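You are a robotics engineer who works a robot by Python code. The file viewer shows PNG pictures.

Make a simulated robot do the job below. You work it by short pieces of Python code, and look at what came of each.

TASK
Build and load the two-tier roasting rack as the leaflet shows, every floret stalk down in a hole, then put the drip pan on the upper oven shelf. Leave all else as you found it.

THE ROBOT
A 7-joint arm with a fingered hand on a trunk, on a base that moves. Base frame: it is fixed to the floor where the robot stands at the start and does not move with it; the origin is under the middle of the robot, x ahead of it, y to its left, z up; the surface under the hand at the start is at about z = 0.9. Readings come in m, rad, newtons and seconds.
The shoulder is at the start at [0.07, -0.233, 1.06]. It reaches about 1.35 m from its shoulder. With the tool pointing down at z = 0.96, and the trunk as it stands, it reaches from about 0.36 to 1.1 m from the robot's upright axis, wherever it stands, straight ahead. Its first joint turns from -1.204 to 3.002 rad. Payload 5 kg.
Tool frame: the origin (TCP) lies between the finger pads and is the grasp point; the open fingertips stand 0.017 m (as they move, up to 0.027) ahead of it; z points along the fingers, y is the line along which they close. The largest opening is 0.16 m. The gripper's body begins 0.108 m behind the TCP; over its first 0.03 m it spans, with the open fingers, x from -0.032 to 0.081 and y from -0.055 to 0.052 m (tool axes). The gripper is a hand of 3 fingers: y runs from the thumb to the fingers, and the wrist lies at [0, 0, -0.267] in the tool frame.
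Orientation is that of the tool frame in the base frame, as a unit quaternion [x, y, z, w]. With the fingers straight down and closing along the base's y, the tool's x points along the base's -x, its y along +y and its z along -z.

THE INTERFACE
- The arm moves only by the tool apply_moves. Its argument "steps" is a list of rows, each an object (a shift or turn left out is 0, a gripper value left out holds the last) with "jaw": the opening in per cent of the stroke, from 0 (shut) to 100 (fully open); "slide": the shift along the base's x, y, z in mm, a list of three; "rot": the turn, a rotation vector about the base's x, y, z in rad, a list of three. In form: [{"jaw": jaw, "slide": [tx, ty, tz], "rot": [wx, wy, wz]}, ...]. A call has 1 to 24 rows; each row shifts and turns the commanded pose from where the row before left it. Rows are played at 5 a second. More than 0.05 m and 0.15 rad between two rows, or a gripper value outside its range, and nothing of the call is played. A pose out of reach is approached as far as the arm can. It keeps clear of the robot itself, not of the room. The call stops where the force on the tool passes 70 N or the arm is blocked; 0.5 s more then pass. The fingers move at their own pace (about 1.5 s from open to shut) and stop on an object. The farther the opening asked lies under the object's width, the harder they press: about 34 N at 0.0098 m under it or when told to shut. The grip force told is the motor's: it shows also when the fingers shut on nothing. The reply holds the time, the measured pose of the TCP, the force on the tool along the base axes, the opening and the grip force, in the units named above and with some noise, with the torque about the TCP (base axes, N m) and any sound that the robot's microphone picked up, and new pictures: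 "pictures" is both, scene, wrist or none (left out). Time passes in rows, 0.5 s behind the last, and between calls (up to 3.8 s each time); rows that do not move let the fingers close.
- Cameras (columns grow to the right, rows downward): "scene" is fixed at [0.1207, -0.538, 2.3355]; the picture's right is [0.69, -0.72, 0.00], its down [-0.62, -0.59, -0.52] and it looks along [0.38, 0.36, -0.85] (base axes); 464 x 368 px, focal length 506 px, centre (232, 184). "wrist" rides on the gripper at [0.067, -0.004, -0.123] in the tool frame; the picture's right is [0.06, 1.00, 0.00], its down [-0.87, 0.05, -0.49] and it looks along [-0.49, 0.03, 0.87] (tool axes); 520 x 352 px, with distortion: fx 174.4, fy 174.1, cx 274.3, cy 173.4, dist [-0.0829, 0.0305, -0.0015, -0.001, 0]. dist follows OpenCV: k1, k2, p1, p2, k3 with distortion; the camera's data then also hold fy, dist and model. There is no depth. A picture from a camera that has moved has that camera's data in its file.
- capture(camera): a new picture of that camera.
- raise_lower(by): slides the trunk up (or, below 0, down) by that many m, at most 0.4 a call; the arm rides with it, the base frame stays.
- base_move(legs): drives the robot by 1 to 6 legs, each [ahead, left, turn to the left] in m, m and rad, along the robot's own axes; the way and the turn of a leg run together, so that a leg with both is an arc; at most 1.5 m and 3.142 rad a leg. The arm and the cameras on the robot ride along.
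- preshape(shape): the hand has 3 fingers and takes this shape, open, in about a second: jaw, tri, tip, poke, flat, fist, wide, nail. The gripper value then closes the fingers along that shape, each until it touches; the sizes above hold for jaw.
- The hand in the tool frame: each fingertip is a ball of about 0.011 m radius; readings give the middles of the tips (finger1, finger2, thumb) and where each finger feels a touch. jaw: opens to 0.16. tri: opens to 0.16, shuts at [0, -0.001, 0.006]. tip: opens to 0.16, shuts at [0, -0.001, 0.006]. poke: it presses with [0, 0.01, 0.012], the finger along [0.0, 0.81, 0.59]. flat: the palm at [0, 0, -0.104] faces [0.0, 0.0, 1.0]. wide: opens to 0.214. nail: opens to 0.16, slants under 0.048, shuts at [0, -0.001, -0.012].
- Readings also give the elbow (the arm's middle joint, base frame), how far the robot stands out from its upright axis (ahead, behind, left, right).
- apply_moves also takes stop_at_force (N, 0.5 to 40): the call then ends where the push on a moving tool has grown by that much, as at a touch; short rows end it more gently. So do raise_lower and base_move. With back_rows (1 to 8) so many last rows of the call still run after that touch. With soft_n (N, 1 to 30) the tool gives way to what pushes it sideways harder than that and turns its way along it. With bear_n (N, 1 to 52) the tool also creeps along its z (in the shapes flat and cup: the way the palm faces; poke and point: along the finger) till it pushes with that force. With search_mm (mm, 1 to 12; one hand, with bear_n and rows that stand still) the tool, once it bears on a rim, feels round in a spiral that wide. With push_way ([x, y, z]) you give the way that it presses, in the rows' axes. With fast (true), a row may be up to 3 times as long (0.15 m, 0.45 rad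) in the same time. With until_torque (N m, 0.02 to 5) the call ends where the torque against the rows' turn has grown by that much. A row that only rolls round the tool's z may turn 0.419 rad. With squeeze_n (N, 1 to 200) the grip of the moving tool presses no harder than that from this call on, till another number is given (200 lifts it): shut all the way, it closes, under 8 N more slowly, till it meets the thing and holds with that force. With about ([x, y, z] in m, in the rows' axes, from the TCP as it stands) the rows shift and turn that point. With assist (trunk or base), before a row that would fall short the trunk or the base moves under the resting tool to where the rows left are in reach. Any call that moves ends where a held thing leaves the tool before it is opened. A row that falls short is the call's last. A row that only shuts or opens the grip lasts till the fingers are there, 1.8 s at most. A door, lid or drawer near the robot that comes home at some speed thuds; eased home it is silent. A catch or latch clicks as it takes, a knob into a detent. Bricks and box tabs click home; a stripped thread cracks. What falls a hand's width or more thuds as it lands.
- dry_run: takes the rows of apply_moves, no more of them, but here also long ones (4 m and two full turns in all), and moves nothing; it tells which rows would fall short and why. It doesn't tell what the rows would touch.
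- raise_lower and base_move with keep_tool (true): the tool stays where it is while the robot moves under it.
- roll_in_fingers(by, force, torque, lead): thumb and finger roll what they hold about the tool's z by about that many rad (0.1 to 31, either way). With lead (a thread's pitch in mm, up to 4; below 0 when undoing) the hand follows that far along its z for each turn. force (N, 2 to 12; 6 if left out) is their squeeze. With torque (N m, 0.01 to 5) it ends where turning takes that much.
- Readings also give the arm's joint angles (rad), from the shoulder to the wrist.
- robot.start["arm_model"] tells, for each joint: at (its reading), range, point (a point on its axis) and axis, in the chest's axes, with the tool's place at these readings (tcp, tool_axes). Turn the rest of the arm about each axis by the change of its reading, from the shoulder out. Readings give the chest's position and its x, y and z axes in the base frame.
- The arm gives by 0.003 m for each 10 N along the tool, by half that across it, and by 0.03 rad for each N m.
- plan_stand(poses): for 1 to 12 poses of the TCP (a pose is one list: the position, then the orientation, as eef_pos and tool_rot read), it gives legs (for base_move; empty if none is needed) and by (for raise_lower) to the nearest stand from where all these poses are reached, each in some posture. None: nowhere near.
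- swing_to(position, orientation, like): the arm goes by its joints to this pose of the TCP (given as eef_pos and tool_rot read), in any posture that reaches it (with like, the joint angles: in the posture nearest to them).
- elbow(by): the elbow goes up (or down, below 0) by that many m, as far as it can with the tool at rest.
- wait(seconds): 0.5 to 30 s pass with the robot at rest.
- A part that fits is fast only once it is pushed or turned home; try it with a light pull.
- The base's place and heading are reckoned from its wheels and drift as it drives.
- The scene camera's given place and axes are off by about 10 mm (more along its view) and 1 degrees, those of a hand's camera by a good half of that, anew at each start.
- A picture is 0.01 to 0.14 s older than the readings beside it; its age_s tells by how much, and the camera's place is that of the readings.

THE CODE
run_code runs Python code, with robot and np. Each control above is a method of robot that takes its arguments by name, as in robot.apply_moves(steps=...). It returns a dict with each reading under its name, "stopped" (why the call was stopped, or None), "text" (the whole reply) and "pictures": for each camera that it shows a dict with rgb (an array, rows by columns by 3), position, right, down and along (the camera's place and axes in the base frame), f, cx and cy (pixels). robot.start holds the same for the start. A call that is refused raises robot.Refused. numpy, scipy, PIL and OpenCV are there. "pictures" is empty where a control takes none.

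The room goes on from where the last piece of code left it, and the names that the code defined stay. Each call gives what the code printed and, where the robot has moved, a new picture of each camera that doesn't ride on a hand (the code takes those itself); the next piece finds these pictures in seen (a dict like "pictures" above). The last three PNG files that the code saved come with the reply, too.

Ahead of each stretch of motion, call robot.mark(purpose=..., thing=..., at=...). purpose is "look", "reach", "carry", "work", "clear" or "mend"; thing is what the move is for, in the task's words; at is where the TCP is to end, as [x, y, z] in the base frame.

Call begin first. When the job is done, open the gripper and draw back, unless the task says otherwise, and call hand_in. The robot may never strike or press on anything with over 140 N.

Request:
begin()

```text
The code runs in /workdir/runs/start0.
time_s: 0.0
eef_pos: [0.678, -0.3636, 1.0498]
tool_rot: [0.0, 1.0, -0.001, -0.001]
wrist_force: [0.7, -0.1, 0.0]
moment: [0.02, 0.04, -0.01]
opening: 0.1597
grip_force: 0.0
shape: jaw
fingertips: [[0.0141, 0.0897, 0.0068], [-0.014, 0.0897, 0.0066], [-0.0003, -0.0914, 0.0043]]
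joint angles: [-0.346, 2.562, 0.452, 1.904, -1.075, 0.798, 0.962]
elbow: [0.2638, -0.5243, 1.4972]
trunk travel left (down, up): [-0.45, 0.49]
robot x, y, heading: [-0.0004, 0.0005, 0.003]
stands out: [0.743, 0.28, 0.28, 0.631]
chest position: [0.0042, -0.0048, 1.06]
chest axes: [[1.0, 0.0, -0.0033], [0.0, 1.0, 0.0042], [0.0033, -0.0042, 1.0]]
at 0 s; pictures: scene
```

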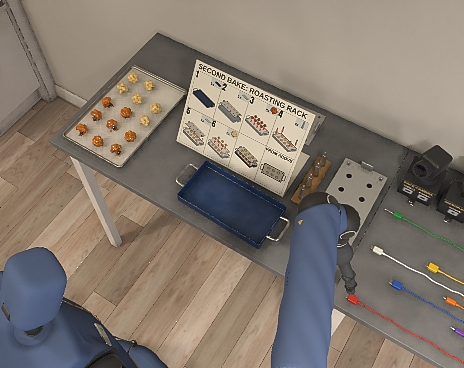

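```python
from PIL import Image
import cv2
print(robot.start.keys())
print(robot.start['text'])
print(robot.start['arm_model'])
s=robot.capture(camera='scene'); w=robot.capture(camera='wrist')
print(s.keys()); print(w['text'])
def save(p,name,k=3,crop=None):
    im=Image.fromarray(np.asarray(p['rgb']).astype('uint8'))
    if crop: im=im.crop(crop)
    im.resize((int(im.width*k),int(im.height*k)),Image.LANCZOS).save(name)
S0=s['pictures']['scene'];W0=w['pictures']['wrist']
print({k:v for k,v in S0.items() if k!='rgb'});print({k:v for k,v in W0.items() if k!='rgb'})
save(S0,'s.png',3);save(W0,'w.png',3);save(S0,'l.png',8,(170,50,330,210))
```

```text
dict_keys(['stopped', 'text', 'time_s', 'eef_pos', 'tool_rot', 'wrist_force', 'moment', 'opening', 'grip_force', 'shape', 'fingertips', 'joint angles', 'elbow', 'trunk travel left (down, up)', 'robot x, y, heading', 'stands out', 'chest position', 'chest axes', 'pictures', 'arm_model'])
time_s: 0.0
eef_pos: [0.678, -0.3636, 1.0498]
tool_rot: [0.0, 1.0, -0.001, -0.001]
wrist_force: [0.7, -0.1, 0.0]
moment: [0.02, 0.04, -0.01]
opening: 0.1597
grip_force: 0.0
shape: jaw
fingertips: [[0.0141, 0.0897, 0.0068], [-0.014, 0.0897, 0.0066], [-0.0003, -0.0914, 0.0043]]
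joint angles: [-0.346, 2.562, 0.452, 1.904, -1.075, 0.798, 0.962]
elbow: [0.2638, -0.5243, 1.4972]
trunk travel left (down, up): [-0.45, 0.49]
robot x, y, heading: [-0.0004, 0.0005, 0.003]
stands out: [0.743, 0.28, 0.28, 0.631]
chest position: [0.0042, -0.0048, 1.06]
chest axes: [[1.0, 0.0, -0.0033], [0.0, 1.0, 0.0042], [0.0033, -0.0042, 1.0]]
{'at': [-0.3454, 2.56232, 0.45274, 1.90398, -1.07512, 0.79744, 0.96133], 'range': [[-1.15192, 2.96706], [-0.40143, 2.56563], [-2.56563, 2.56563], [0.03491, 2.51327], [-1.46608, 1.46608], [-2.00713, 2.00713], [-3.00197, 3.00197]], 'point': [[0.0665, -0.1409, 0.0013], [0.0665, -0.2288, 0.0017], [0.1138, -0.3205, 0.1349], [0.2591, -0.5206, 0.4428], [0.6134, -0.3134, 0.3292], [0.6691, -0.3525, 0.264], [0.6694, -0.3529, 0.209]], 'axis': [[0.0, -1.0, 0.0042], [-0.942, 0.0014, 0.3355], [0.2808, -0.5442, 0.7906], [-0.2469, 0.755, 0.6074], [0.5686, -0.3947, 0.7218], [0.5728, 0.8197, -0.003], [0.0056, -0.0076, -1.0]], 'slides': [False, False, False, False, False, False, False], 'tcp': [0.6706, -0.3545, -0.0027], 'tool_axes': [[-1.0, 0.0003, -0.0056], [0.0004, 1.0, -0.0076], [0.0056, -0.0076, -1.0]]}
dict_keys(['stopped', 'text', 'taken', 'pictures'])
taken
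{'position': array([ 0.1207, -0.538 ,  2.3355]), 'right': array([ 0.691 , -0.7229,  0.    ]), 'down': array([-0.6153, -0.5881, -0.5249]), 'along': array([ 0.3794,  0.3627, -0.8512]), 'f': 505.5, 'cx': 232.0, 'cy': 184.0, 'age_s': 0.094}
{'position': array([ 0.6107, -0.3678,  1.1716]), 'right': array([-0.062 ,  0.9981,  0.0012]), 'down': array([0.8695, 0.0534, 0.491 ]), 'along': array([ 0.49  ,  0.0314, -0.8712]), 'f': 174.4, 'cx': 274.3, 'cy': 173.4, 'fy': 174.1, 'dist': array([-0.0829,  0.0305, -0.0015, -0.001 ,  0.    ]), 'model': 'radial', 'age_s': 0.036}
at 0 s; pictures: s.png, w.png, l.png
```

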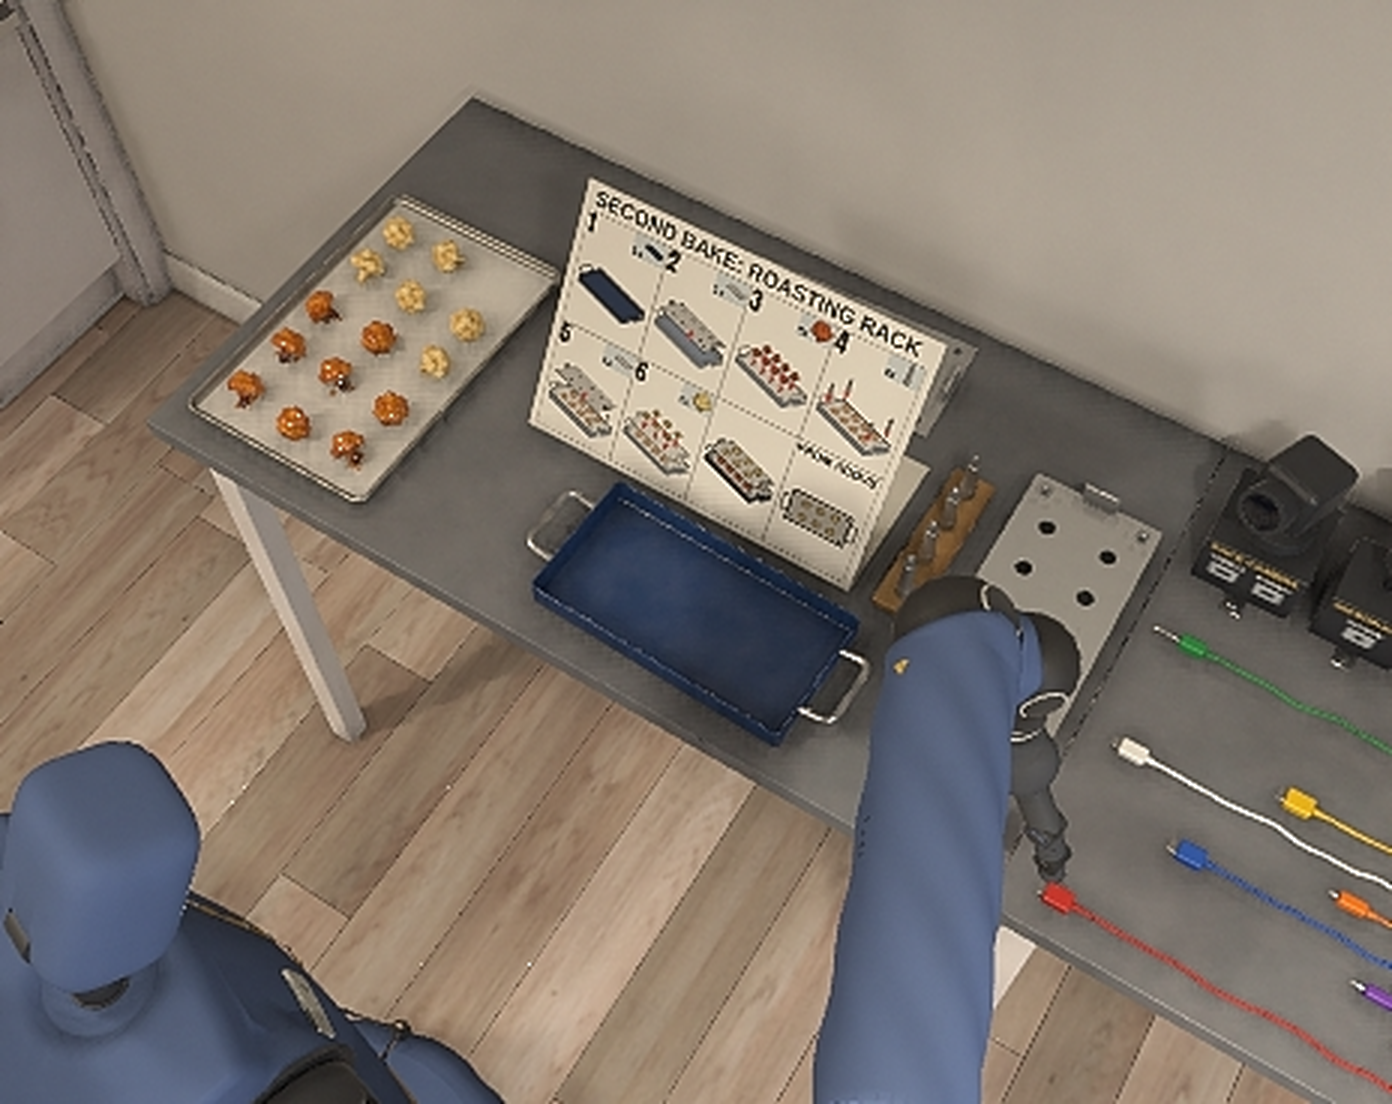

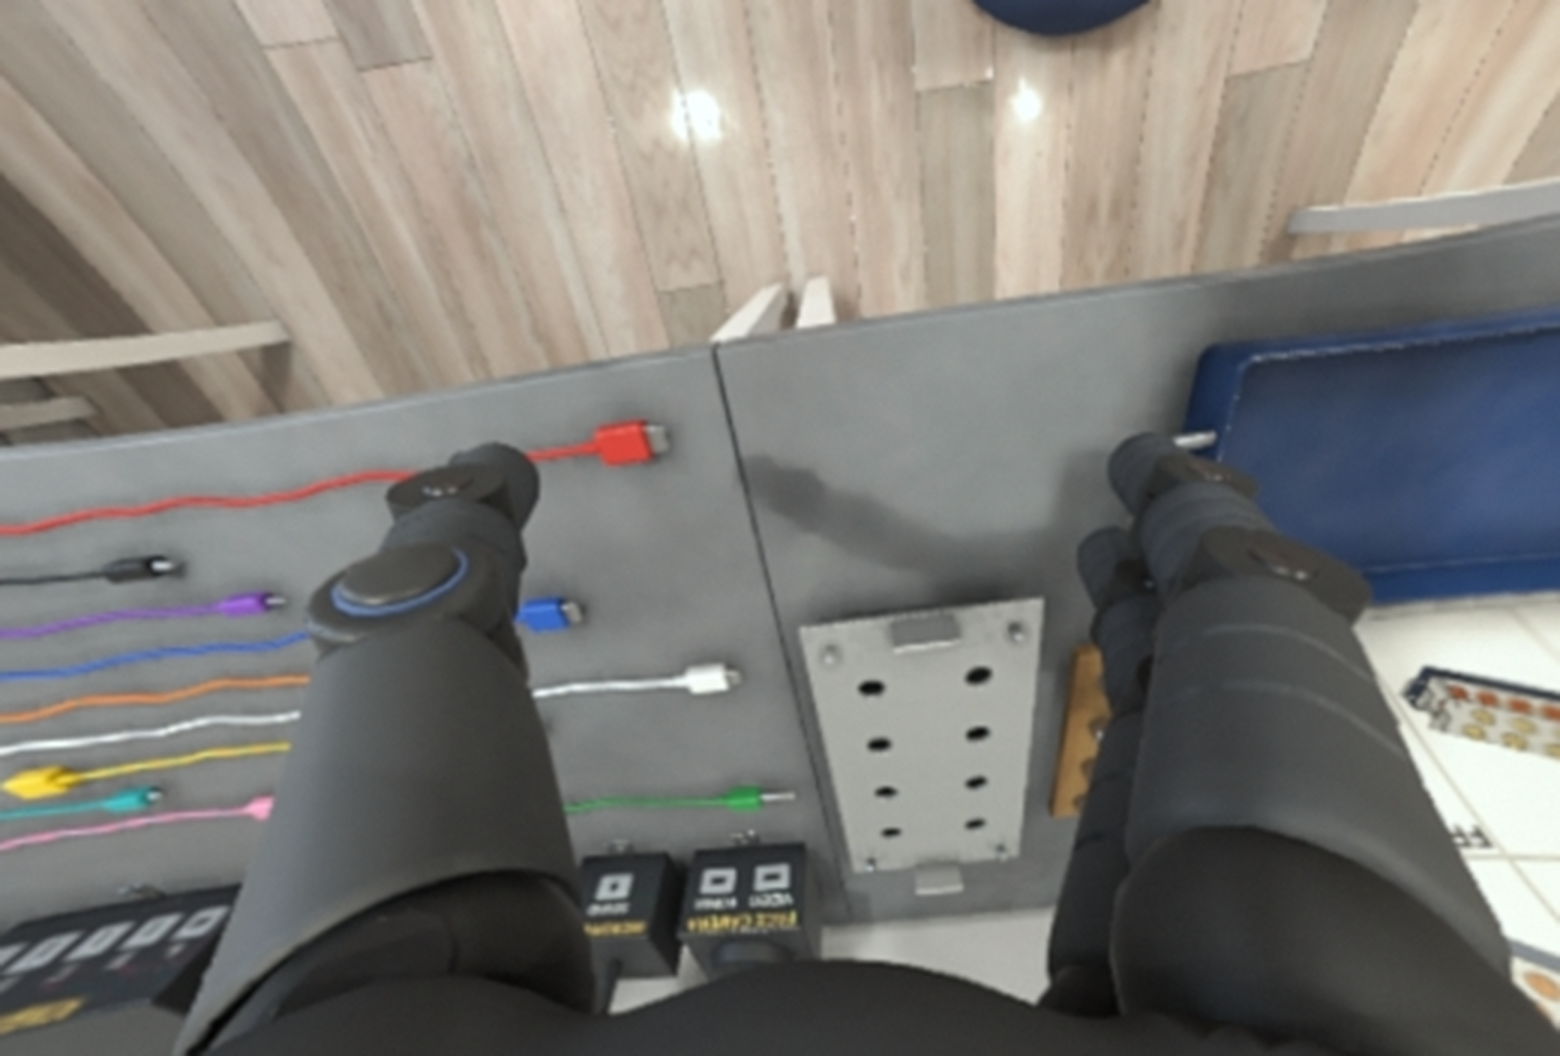

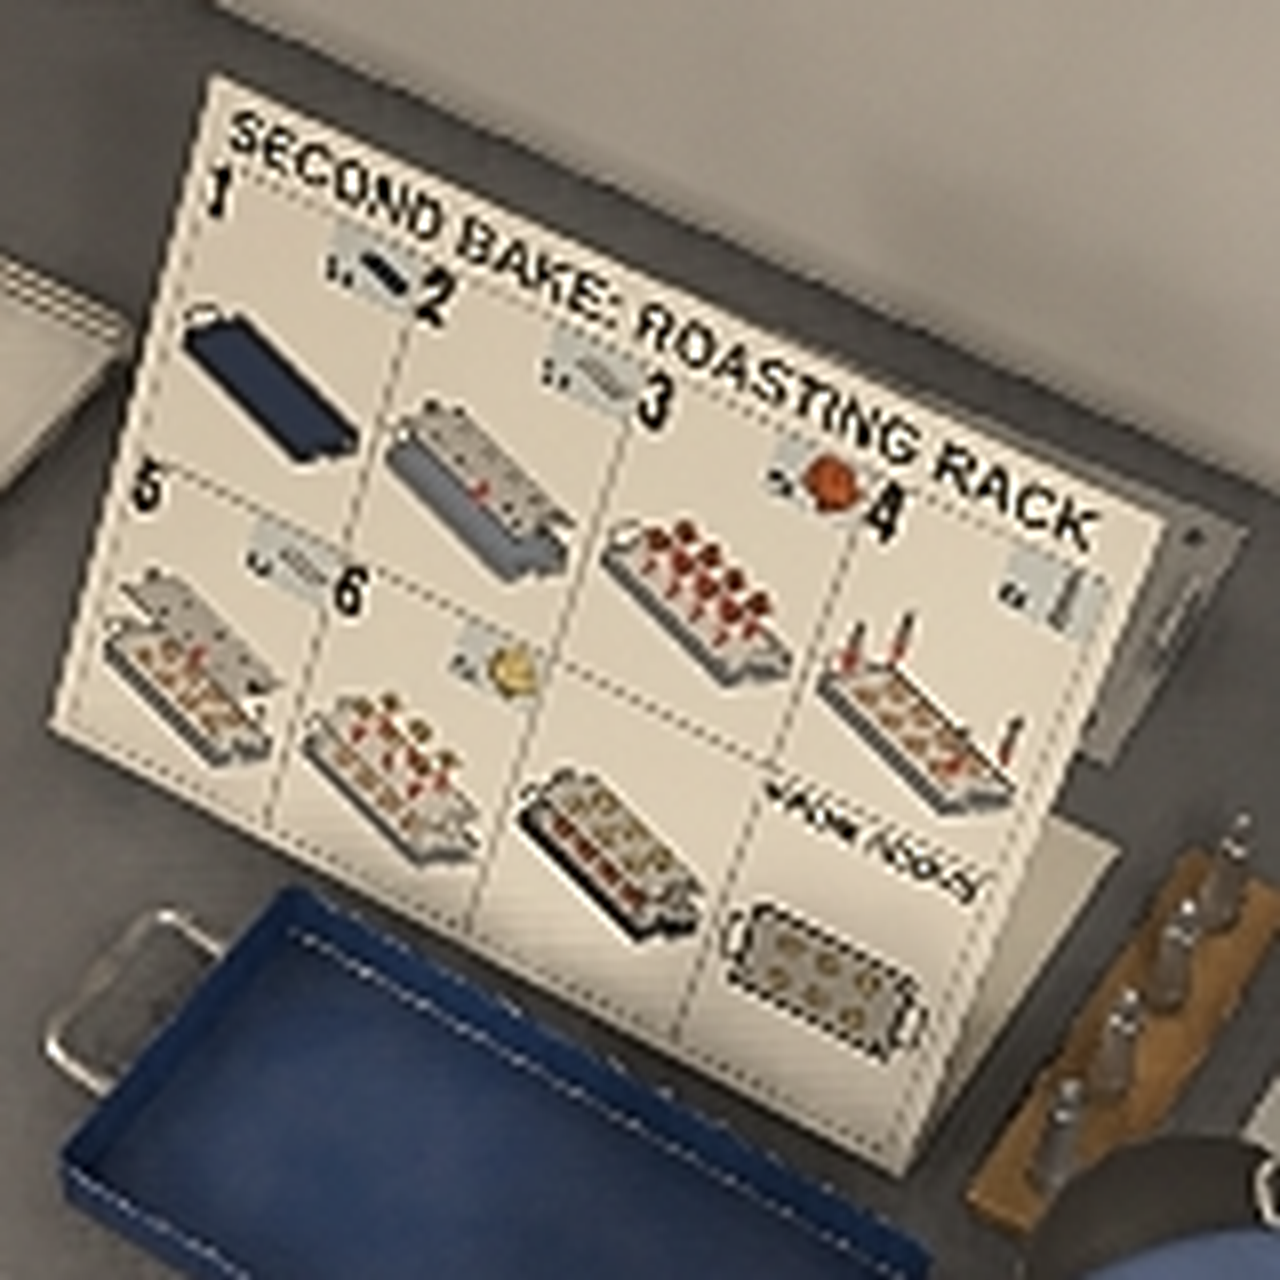

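```python
from scipy.spatial.transform import Rotation as Rot
np.set_printoptions(precision=4,suppress=True,linewidth=150)
def Kd(p):
    K=np.array([[p['f'],0,p['cx']],[0,p.get('fy',p['f']),p['cy']],[0,0,1.]])
    return K,np.array(p.get('dist',np.zeros(5)),float)
def Rc(p): return np.array([p['right'],p['down'],p['along']],float)
def ray(p,u,v):
    K,d=Kd(p)
    n=cv2.undistortPointsIter(np.array([[[u,v]]],float),K,d,None,None,(3,100,1e-9))[0,0]
    r=Rc(p).T@np.array([n[0],n[1],1]);return r/np.linalg.norm(r)
def bp(p,u,v,z=0.9):
    r=ray(p,u,v);o=np.array(p['position']);return o+r*(z-o[2])/r[2]
def pj(p,X):
    X=np.atleast_2d(X).astype(float);K,d=Kd(p)
    c=(X-p['position'])@Rc(p).T
    x=c[:,0]/c[:,2];y=c[:,1]/c[:,2];r2=x*x+y*y
    f=1+d[0]*r2+d[1]*r2*r2+d[4]*r2**3
    xd=x*f+2*d[2]*x*y+d[3]*(r2+2*x*x);yd=y*f+d[2]*(r2+2*y*y)+2*d[3]*x*y
    o=np.c_[K[0,0]*xd+K[0,2],K[1,1]*yd+K[1,2]];o[c[:,2]<=0]=-1e4
    return o
def tri(obs):
    A=np.zeros((3,3));b=np.zeros(3)
    for p,u,v in obs:
        r=ray(p,u,v);M=np.eye(3)-np.outer(r,r);A+=M;b+=M@np.array(p['position'])
    X=np.linalg.solve(A,b)
    return X,[np.round(pj(p,X)[0]-[u,v],1) for p,u,v in obs]
def ortho(p,xr,yr,z,name,res=0.001,grid=0.05):
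    xs=np.arange(xr[1],xr[0],-res);ys=np.arange(yr[1],yr[0],-res)
    Y,X=np.meshgrid(ys,xs)
    uv=pj(p,np.c_[X.ravel(),Y.ravel(),np.full(X.size,z)]).astype('float32')
    im=cv2.remap(np.asarray(p['rgb']).astype('uint8'),uv[:,0].reshape(X.shape),uv[:,1].reshape(X.shape),cv2.INTER_CUBIC)
    im=np.ascontiguousarray(im);ov=im.copy()
    if grid:
        for x in np.arange(np.ceil(xr[0]/grid)*grid,xr[1],grid):
            r=int(round((xr[1]-x)/res));cv2.line(ov,(0,r),(im.shape[1],r),(0,255,255),1)
        for y in np.arange(np.ceil(yr[0]/grid)*grid,yr[1],grid):
            c=int(round((yr[1]-y)/res));cv2.line(ov,(c,0),(c,im.shape[0]),(0,255,255),1)
        im=cv2.addWeighted(im,0.75,ov,0.25,0)
        for x in np.arange(np.ceil(xr[0]/grid)*grid,xr[1],grid):
            r=int(round((xr[1]-x)/res));cv2.putText(im,'%.2f'%x,(2,r-2),0,0.45,(255,255,0),1)
        for y in np.arange(np.ceil(yr[0]/grid)*grid,yr[1],grid):
            c=int(round((yr[1]-y)/res));cv2.putText(im,'%.2f'%y,(c+2,12),0,0.4,(255,255,0),1)
    if name: Image.fromarray(im).save(name)
    return im
# average several scene frames
fr=[robot.capture(camera='scene')['pictures']['scene'] for i in range(6)]
SA=dict(S0);SA['rgb']=np.mean([f['rgb'] for f in fr],0)
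ortho(SA,(0.4,1.25),(-0.6,0.8),0.9,'o.png')
ortho(W0,(0.5,1.2),(-0.6,0.0),0.9,'o2.png',res=0.0006)
# rectify leaflet
src=np.float32([[196.5,59.5],[315.5,114.7],[283,196.7],[176.2,140.5]]);dst=np.float32([[0,0],[1500,0],[1500,1000],[0,1000]])
H=cv2.getPerspectiveTransform(src-0.5,dst)
Image.fromarray(cv2.warpPerspective(SA['rgb'].astype('uint8'),H,(1500,1000),flags=cv2.INTER_CUBIC)).save('l.png')
```

```text
at 0 s; pictures: o.png, o2.png, l.png
```

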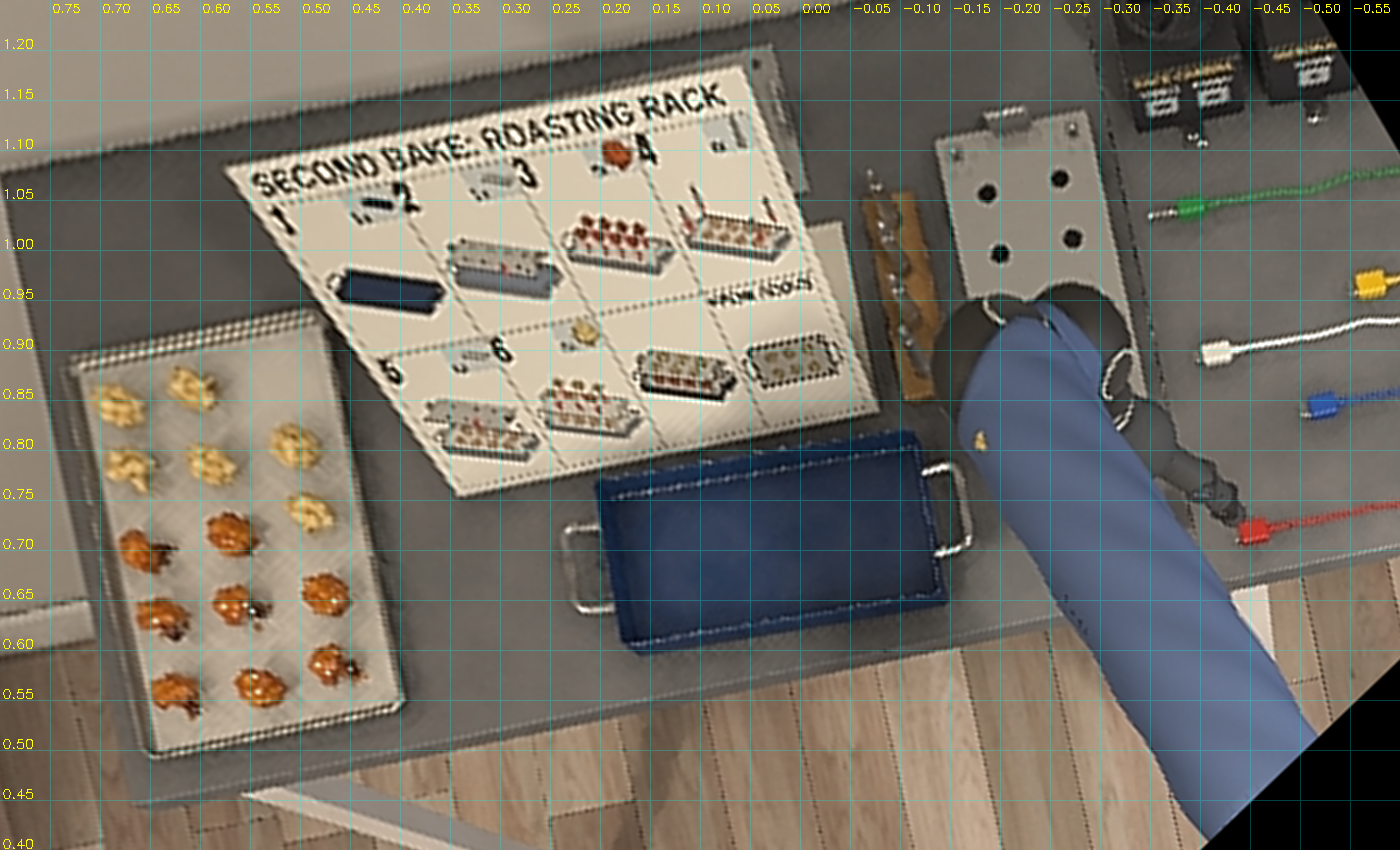

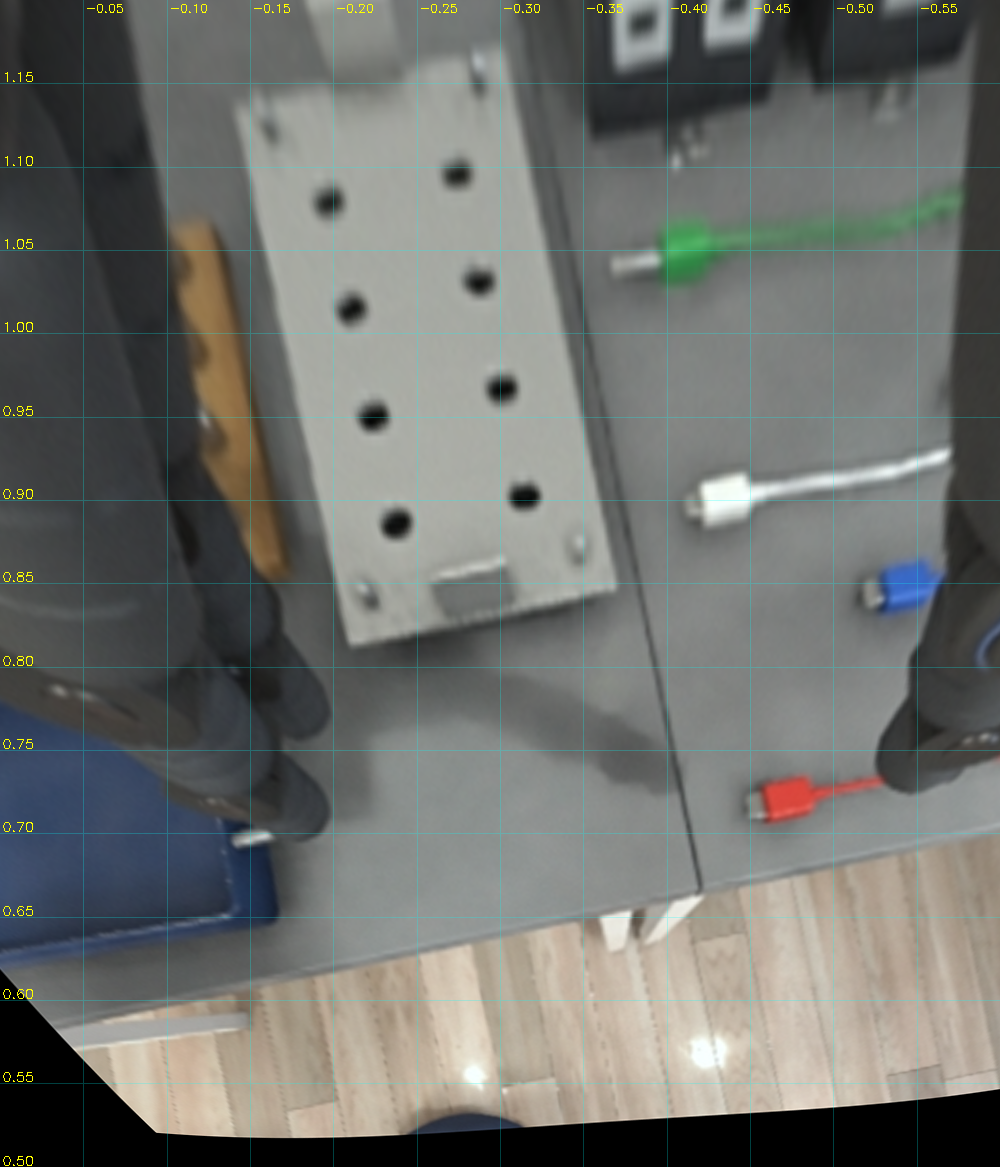

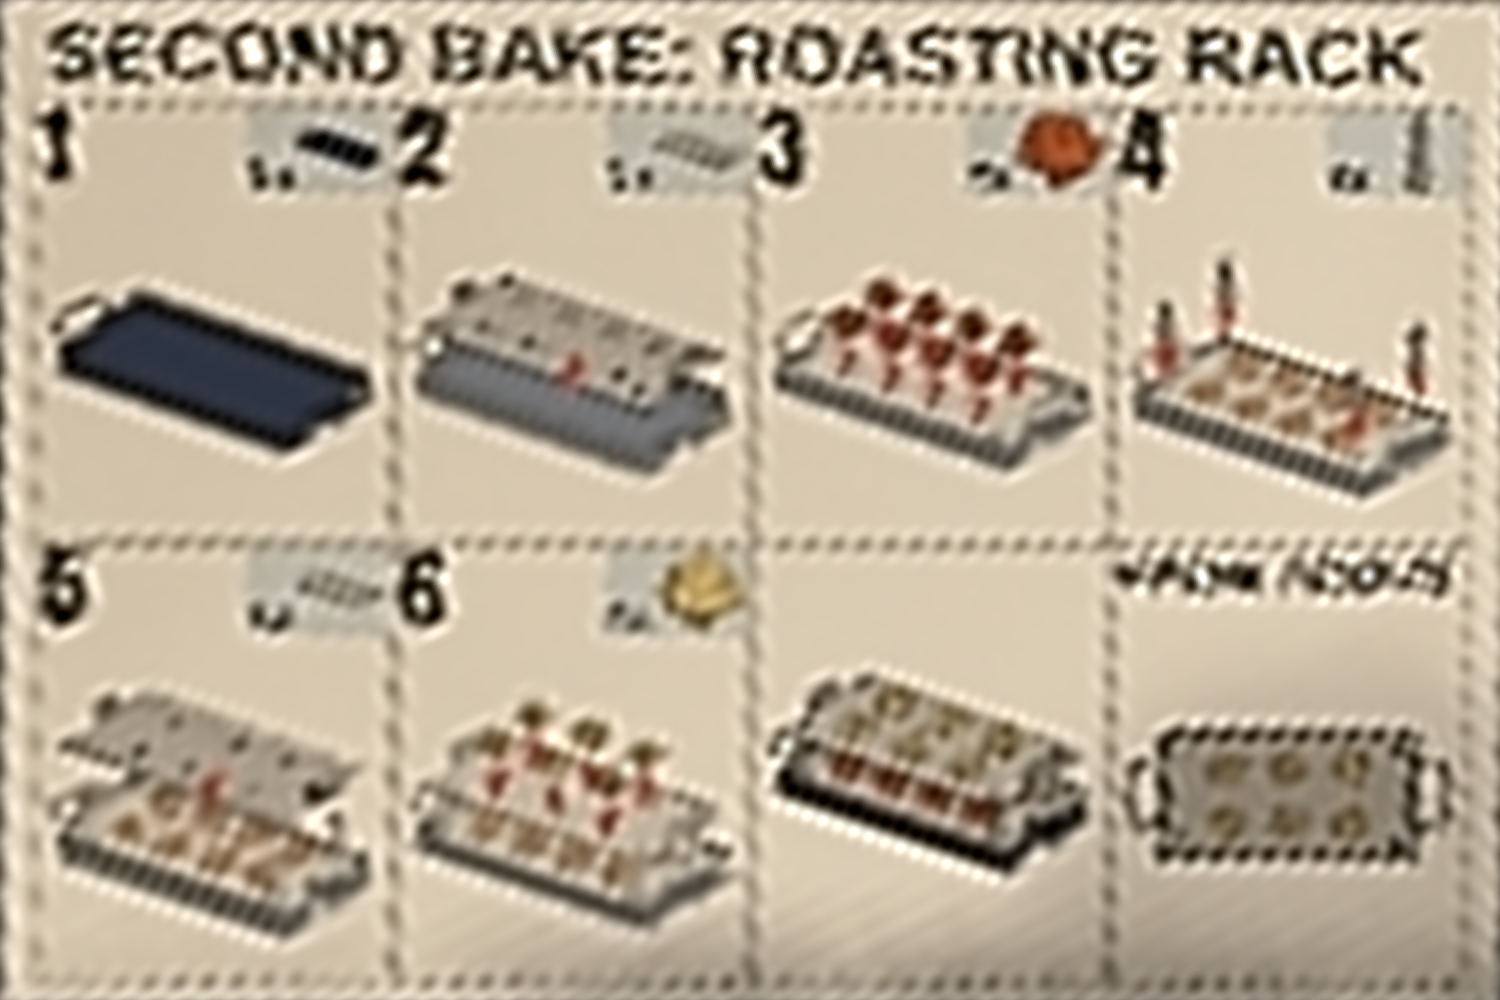

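```python
fr=[robot.capture(camera='wrist')['pictures']['wrist'] for i in range(6)]
WA=dict(W0);WA['rgb']=np.mean([f['rgb'] for f in fr],0)
def blob(p,u,v,r=5,dark=True):
    g=np.asarray(p['rgb'],float).mean(2)
    for _ in range(3):
        u0,v0=int(round(u)),int(round(v))
        w=g[v0-r:v0+r+1,u0-r:u0+r+1]
        b=np.median(np.r_[w[0],w[-1],w[:,0],w[:,-1]])
        m=(b-w) if dark else (w-b)
        m=np.clip(m-0.3*m.max(),0,None)
        yy,xx=np.mgrid[v0-r:v0+r+1,u0-r:u0+r+1]
        u,v=(m*xx).sum()/m.sum(),(m*yy).sum()/m.sum()
    return u,v
hs=[blob(SA,u/3,v/3) for u,v in [(1046,527),(1108,557),(1022,567),(1086,598)]]
hw=[blob(WA,u/3,v/3,6) for u,v in [(975,823),(889,832),(975,782),(885,791),(977,733),(879,744),(978,675),(871,687)]]
for a,b in zip(hs,hw): print(tri([(SA,*a),(WA,*b)]))
for z in (0.92,0.93,0.94):
    print(z,np.array([bp(WA,*b,z)[:2] for b in hw]).ravel())
    print(z,np.array([bp(SA,*b,z)[:2] for b in hs]).ravel())
st=robot.start
R0=Rot.from_quat(st['tool_rot']).as_matrix()
print(pj(WA,np.array(st['eef_pos'])+np.array(st['fingertips'])@R0.T)*3)
save(WA,'w.png',9,(255,185,385,310))
save(SA,'s.png',9,(270,105,400,240))
save(SA,'t.png',10,(55,55,190,175))
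```

```text
(array([ 1.0494, -0.1989,  0.9152]), [array([2.5, 0.9]), array([ 3.2, -0.6])])
(array([ 1.058 , -0.2727,  0.921 ]), [array([2.3, 1.5]), array([3.4, 0.2])])
(array([ 0.9913, -0.211 ,  0.9134]), [array([2.4, 0.8]), array([ 3.3, -0.7])])
(array([ 0.9993, -0.2848,  0.9205]), [array([2.3, 1.5]), array([3.6, 0.2])])
0.92 [ 1.044  -0.21    1.0594 -0.2814  0.9846 -0.2226  0.9996 -0.2935  0.9246 -0.2348  0.9401 -0.3061  0.8652 -0.2475  0.8804 -0.3185]
0.92 [ 1.0435 -0.192   1.0582 -0.2636  0.9842 -0.2048  0.9991 -0.276 ]
0.93 [ 1.0268 -0.2163  1.0416 -0.2848  0.9697 -0.2283  0.9841 -0.2964  0.9121 -0.24    0.927  -0.3085  0.8551 -0.2522  0.8697 -0.3205]
0.93 [ 1.037  -0.1944  1.0515 -0.2655  0.9781 -0.2071  0.9929 -0.2779]
0.94 [ 1.0095 -0.2226  1.0237 -0.2883  0.9548 -0.2341  0.9687 -0.2994  0.8996 -0.2453  0.9139 -0.311   0.845  -0.257   0.859  -0.3224]
0.94 [ 1.0305 -0.1968  1.0449 -0.2674  0.972  -0.2095  0.9867 -0.2797]
[[1147.0582  476.972 ]
 [1114.1799  561.1785]
 [ 491.0702  491.9291]]
at 0 s; pictures: w.png, s.png, t.png
```

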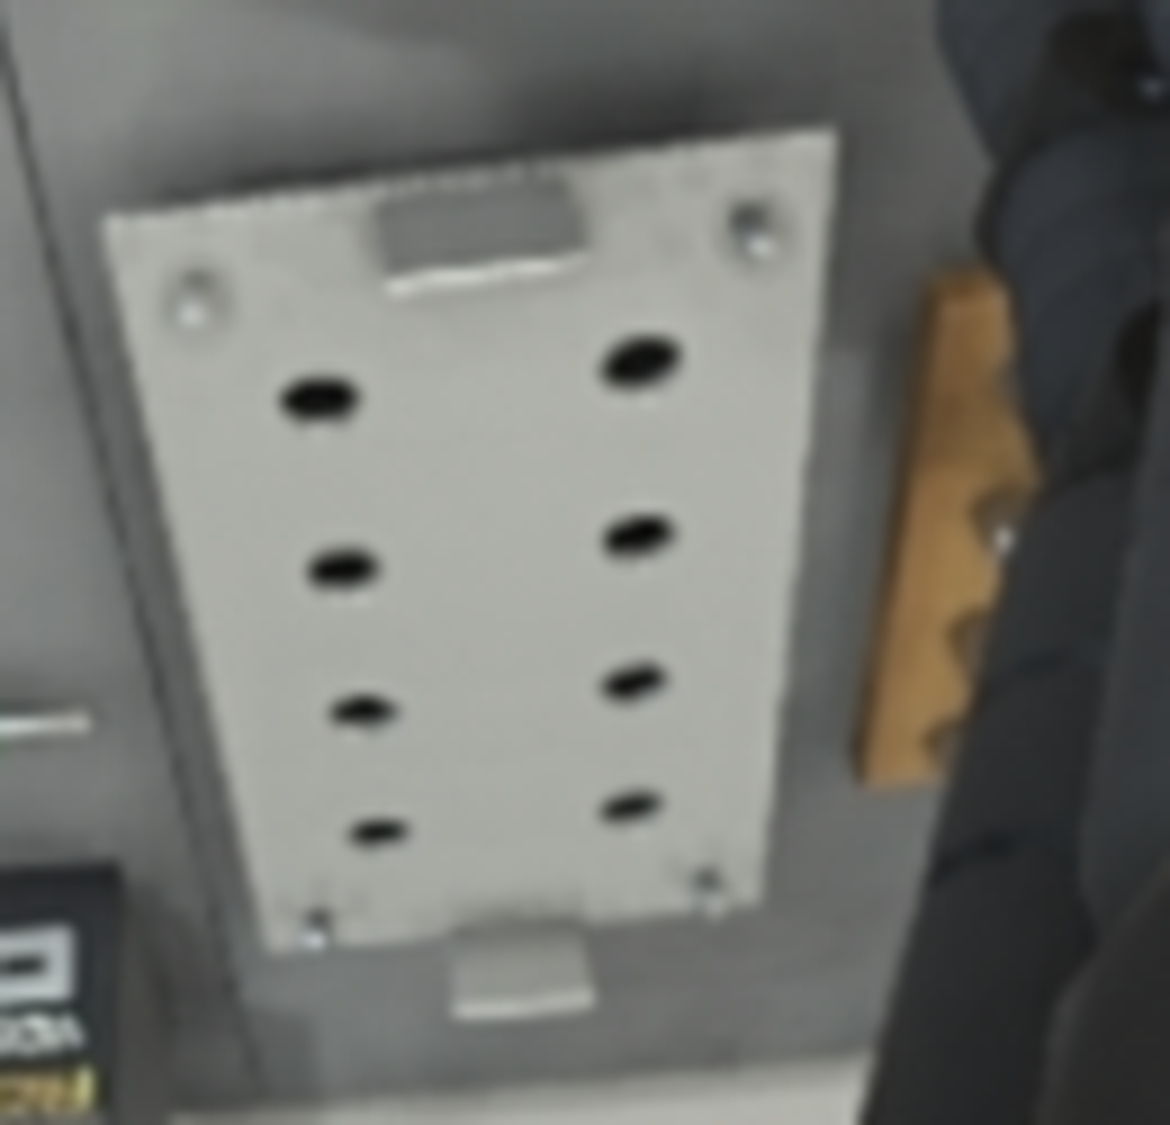

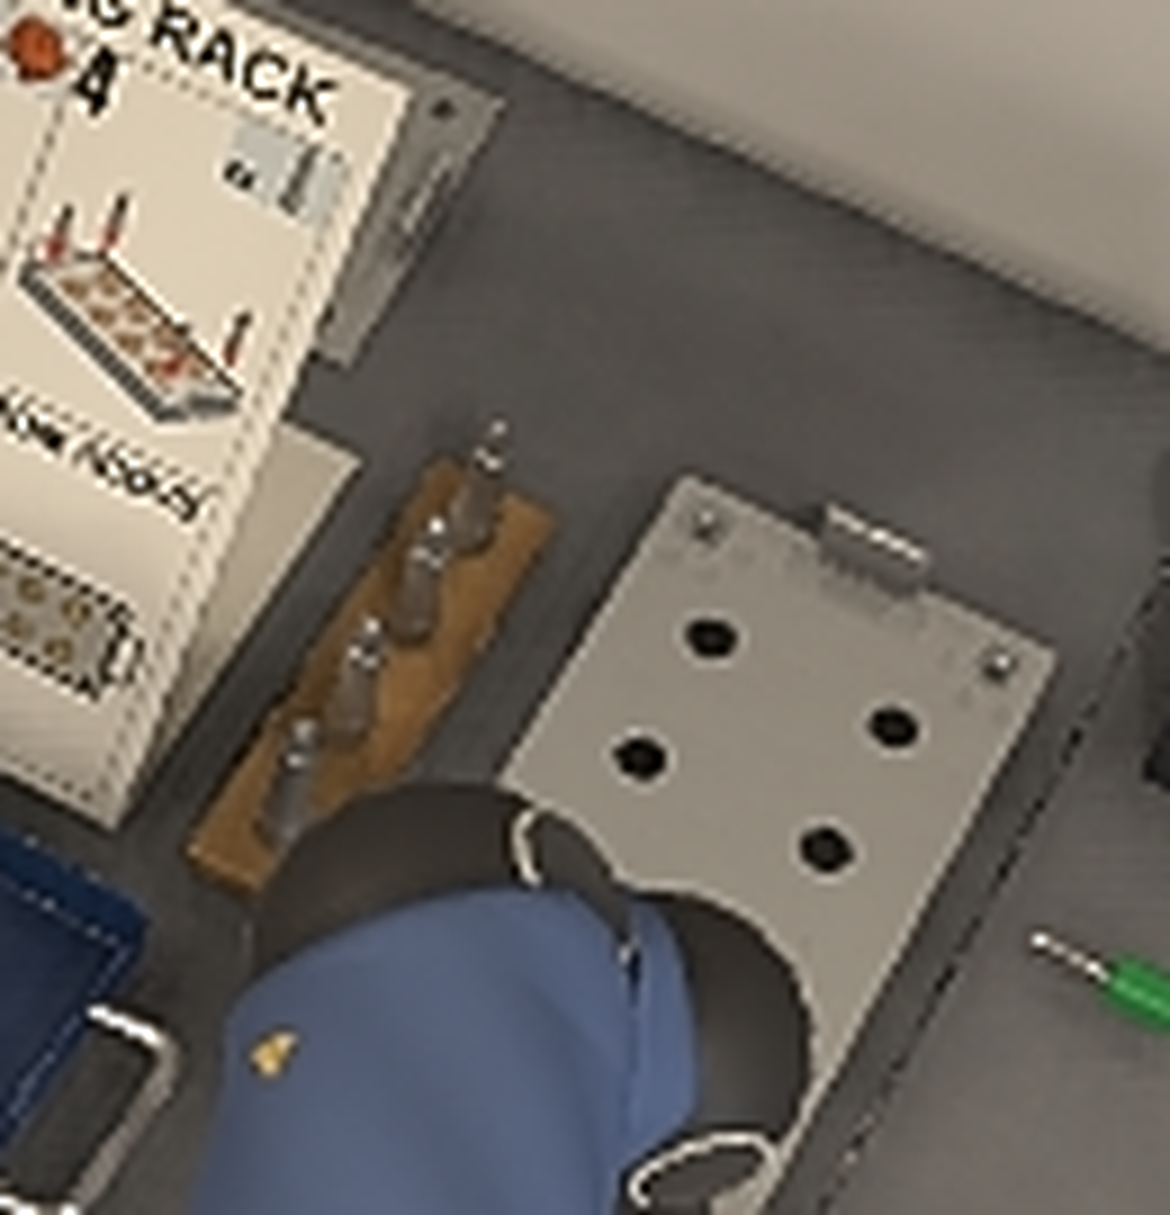

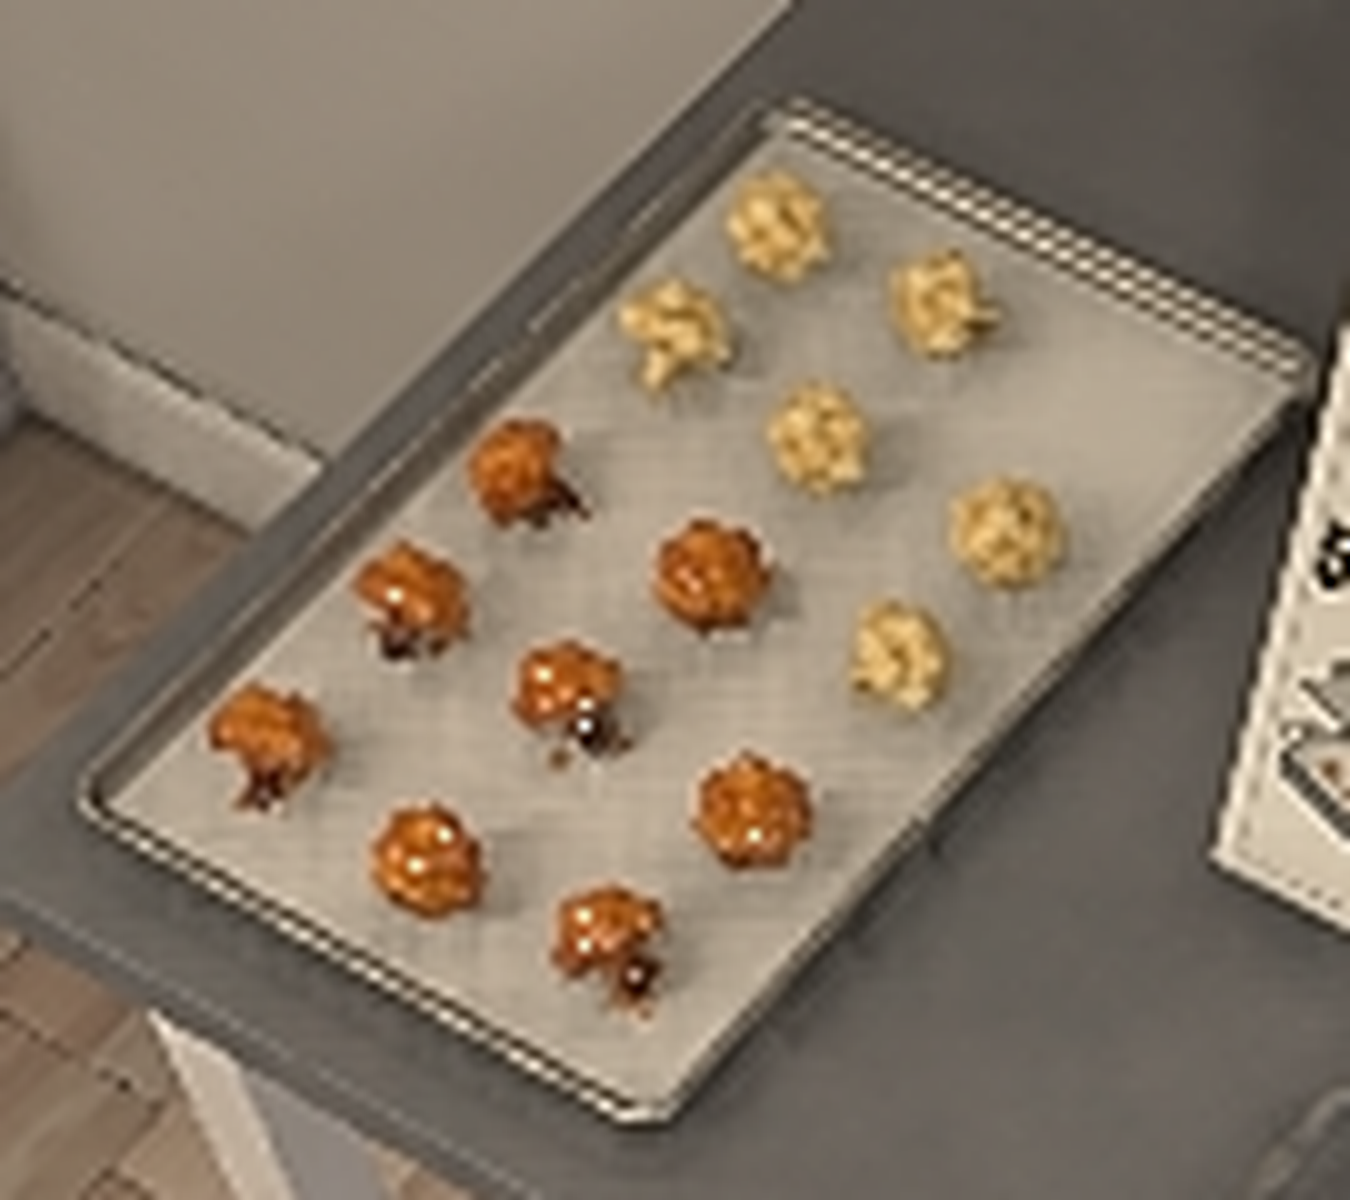

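```python
AM=robot.start['arm_model']
q0=np.array(AM['at']);QR=np.array(AM['range']);PT=np.array(AM['point']);AX=np.array(AM['axis']);AX/=np.linalg.norm(AX,axis=1)[:,None]
TA=np.array(AM['tool_axes']).T;U,_,Vt=np.linalg.svd(TA);TA=U@Vt;TP=np.array(AM['tcp'])
def rodr(a,t):
    K=np.array([[0,-a[2],a[1]],[a[2],0,-a[0]],[-a[1],a[0],0]]);return np.eye(3)+np.sin(t)*K+(1-np.cos(t))*K@K
def fk(q):
    R=np.eye(3);t=np.zeros(3);pts=[];axs=[]
    for i in range(7):
        pts.append(R@PT[i]+t);axs.append(R@AX[i])
        Ri=rodr(AX[i],q[i]-q0[i]);t=R@(PT[i]-Ri@PT[i])+t;R=R@Ri
    return R@TP+t,R@TA,np.array(pts),np.array(axs)
def ik(p,R,q,it=80,m=0.05,cen=0.0):
    q=np.array(q,float)
    for k in range(it):
        P,Rr,pts,axs=fk(q)
        e=np.r_[p-P,0.3*Rot.from_matrix(R@Rr.T).as_rotvec()]
        if np.linalg.norm(e)<3e-4 and (cen==0 or k>it//2):break
        J=np.r_[np.cross(axs,P-pts).T,0.3*axs.T]
        free=np.ones(7,bool)
        for _ in range(3):
            Jf=J*free
            Jp=Jf.T@np.linalg.inv(Jf@Jf.T+1e-4*np.eye(6))
            dq=Jp@e
            if cen and k<=it//2:
                x=(q-QR.mean(1))/(QR[:,1]-QR[:,0])*2
                dq=dq-cen*(np.eye(7)-Jp@Jf)@(x**5*free)
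            hit=((q+dq<QR[:,0]+m)&(dq<0)&(q<=QR[:,0]+m+1e-6))|((q+dq>QR[:,1]-m)&(dq>0)&(q>=QR[:,1]-m-1e-6))
            if not hit.any():break
            free&=~hit
        dq*=min(1,0.3/(np.abs(dq).max()+1e-9))
        q=np.clip(q+dq,QR[:,0]+m,QR[:,1]-m)
    P,Rr,pts,axs=fk(q)
    return q,np.linalg.norm(np.r_[p-P,0.3*Rot.from_matrix(R@Rr.T).as_rotvec()])
Rz=lambda a:Rot.from_rotvec([0,0,a]).as_matrix()
RD=np.diag([-1.,1,-1])
def Rtool(yaw,tilt=0):
    # yaw about vertical; tilt>0: fingers lean away from camera side (forward for yaw 0)
    return Rz(yaw)@Rot.from_rotvec([0,-tilt,0]).as_matrix()@RD
D=np.radians
print(Rtool(0,D(30))[:,2])
psi=D(11.8)
def chestT(x,y,h,z): return np.array([x,y,z]),Rz(h)
def reach(stand,p,R,seeds):
    c,Rc_=stand;best=(None,9)
    for s in seeds:
        q,e=ik(Rc_.T@(np.array(p)-c),Rc_.T@R,s,it=50)
        if e<best[1]:best=(q,e)
        if e<1e-3:break
    return best
seeds=[q0,np.array([0.5,1.2,0.3,1.6,0,0.8,0]),np.array([0.8,0.6,0,1.6,0,0,0]),np.array([0.3,1.8,0.5,1.8,-0.5,0.8,-1.5]),np.array([0.3,1.8,0.5,1.8,-0.5,0.8,2.5])]
pts={'plate':(0.955,-0.26,0.93),'pan':(0.69,0.0,0.94),'post':(1.02,-0.1,0.98),'up':(1.09,0.17,0.93),'f1':(0.56,0.45,0.92),'f2':(0.55,0.6,0.92),'f3':(0.84,0.66,0.92)}
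for stand in [(0.12,0.33,psi,1.06),(0.12,0.33,psi,1.3),(0.12,0.33,psi,1.5),(0.1,0.45,psi,1.35)]:
    print(stand)
    S=chestT(*stand)
    for n,p in pts.items():
        print(' ',n,''.join('#' if reach(S,p,Rtool(psi+D(a)),seeds)[1]<2e-3 else '.' for a in range(-180,180,30)), ''.join('#' if reach(S,p,Rtool(psi+D(a),D(45)),seeds)[1]<2e-3 else '.' for a in range(-180,180,30)) if n[0]=='f' or n=='pan' else '')
```

```text
[ 0.5    0.    -0.866]
(0.12, 0.33, np.float64(0.2059488517353309), 1.06)
  plate ############ 
  pan ##.######### ........####
  post ############ 
  up #...######## 
  f1 .#...######. #.........##
  f2 .##..######. ##....#..###
  f3 ###..####### #.....######
(0.12, 0.33, np.float64(0.2059488517353309), 1.3)
  plate ############ 
  pan ##.######### #......#####
  post ############ 
  up #...######## 
  f1 .....######. #........###
  f2 .##..######. #......#####
  f3 ##.#.####### #.....######
(0.12, 0.33, np.float64(0.2059488517353309), 1.5)
  plate ######..#### 
  pan ##.######### .#..########
  post ##.######### 
  up ############ 
  f1 ....#######. #.....######
  f2 .#..#######. #.....######
  f3 ############ .....#######
(0.1, 0.45, np.float64(0.2059488517353309), 1.35)
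  plate ############ 
  pan ############ ##..#.######
  post ############ 
  up #...######## 
  f1 ....#######. .........###
  f2 .....######. #........###
  f3 ##.#.####### ......######
at 0 s; pictures: none, as the robot has not moved
```

```python
from scipy.spatial.transform import Slerp
last=robot.start
PICS=[]
def cur(): return np.array(last['eef_pos'],float),Rot.from_quat(last['tool_rot']).as_matrix()
def brief(r):
    print('t',r['time_s'],'pos',r['eef_pos'],'F',r['wrist_force'],'M',r['moment'],'open',r['opening'],'grip',r['grip_force'],'q',np.round(r['joint angles'],2),'stopped',r['stopped'])
    known=('time_s','eef_pos','tool_rot','wrist_force','moment','opening','grip_force','shape','fingertips','joint angles','elbow','trunk travel','robot x','stands out','chest')
    for l in r['text'].split('\n'):
        if l and not l.startswith(known): print('  >',l)
def call(name,quiet=False,**k):
    global last
    r=getattr(robot,name)(**k)
    if 'eef_pos' in r: last=r
    if not quiet: brief(r)
    return r
def plan(wps,step=0.04,rstep=0.13,blend=0.04,start=None,ease=True):
    p0,R0=start if start is not None else cur()
    P=[p0];Rs=[R0]
    for w in wps:
        P.append(np.array(w[0],float) if w[0] is not None else P[-1]);Rs.append(w[1] if w[1] is not None else Rs[-1])
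    dp=[P[0]];dR=[Rs[0]];seg=[0]
    for i in range(len(P)-1):
        rv=Rot.from_matrix(Rs[i+1]@Rs[i].T).as_rotvec()
        L=max(np.linalg.norm(P[i+1]-P[i])/step,np.linalg.norm(rv)/rstep);n=max(1,int(np.ceil(L*10)))
        for k in range(1,n+1):
            dp.append(P[i]+(P[i+1]-P[i])*k/n);dR.append(Rot.from_rotvec(rv*k/n).as_matrix()@Rs[i]);seg.append(i+k/n)
    dp=np.array(dp);N=len(dp)-1;L=N/10
    if ease and L>1.5:
        n=int(np.ceil(L+1.0));v=np.ones(n);v[0]=0.55;v[-1]=0.45
    else:
        n=max(1,int(np.ceil(L)));v=np.ones(n)
    s=np.r_[0,np.cumsum(v)/v.sum()]*N
    out=[]
    for x in s:
        i=min(int(x),N-1);f=x-i
        rv=Rot.from_matrix(dR[i+1]@dR[i].T).as_rotvec()
        out.append((dp[i]*(1-f)+dp[i+1]*f,Rot.from_rotvec(rv*f).as_matrix()@dR[i],seg[i]*(1-f)+seg[i+1]*f))
    return out
def rows_of(path,jaw=None,jaw_at=0):
    rows=[]
    for a,b in zip(path[:-1],path[1:]):
        r={'slide':[float(x) for x in (b[0]-a[0])*1000],'rot':[float(x) for x in Rot.from_matrix(b[1]@a[1].T).as_rotvec()]}
        if jaw is not None and b[2]>=jaw_at: r['jaw']=float(jaw)
        rows.append(r)
    return rows
def go(wps,jaw=None,jaw_at=0,step=0.04,rstep=0.13,quiet=False,hold=0,**k):
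    rows=rows_of(plan(wps,step,rstep),jaw,jaw_at)+[{} for _ in range(hold)]
    rows=[r if r else {'slide':[0,0,0]} for r in rows]
    nch=int(np.ceil(len(rows)/24));sz=int(np.ceil(len(rows)/nch))
    for i in range(0,len(rows),sz):
        r=call('apply_moves',quiet=True,steps=rows[i:i+sz],**k)
        if r['stopped']:break
    if not quiet or r['stopped']:brief(r)
    return r
def snap(cam='wrist',n=3):
    fr=[robot.capture(camera=cam)['pictures'][cam] for i in range(n)]
    p=dict(fr[-1]);p['rgb']=np.mean([f['rgb'] for f in fr],0)
    p['tcp'],p['R']=cur();p['tips']=np.array(last['fingertips']);p['q']=np.array(last['joint angles'])
    if cam=='wrist':PICS.append(p)
    return p
WA['tcp'],WA['R']=cur();WA['tips']=np.array(last['fingertips']);PICS.append(WA)
robot.mark(purpose='reach',thing='lower rack plate',at=[0.82,-0.285,1.02])
go([([0.82,-0.285,1.02],Rtool(psi))])
W1=snap();S1=snap('scene')
save(W1,'w.png',3)
```

```text
t 1.9 pos [0.8192, -0.2849, 1.0181] F [0.2, 0.3, 0.6] M [-0.01, 0.0, 0.0] open 0.1598 grip 0.0 q [-0.81  2.56  0.98  1.55 -1.46  0.61  0.61] stopped None
  > joints allow a turn about the tool's z of: [0.0, 0.0]
at 2 s; pictures: scene, w.png
```

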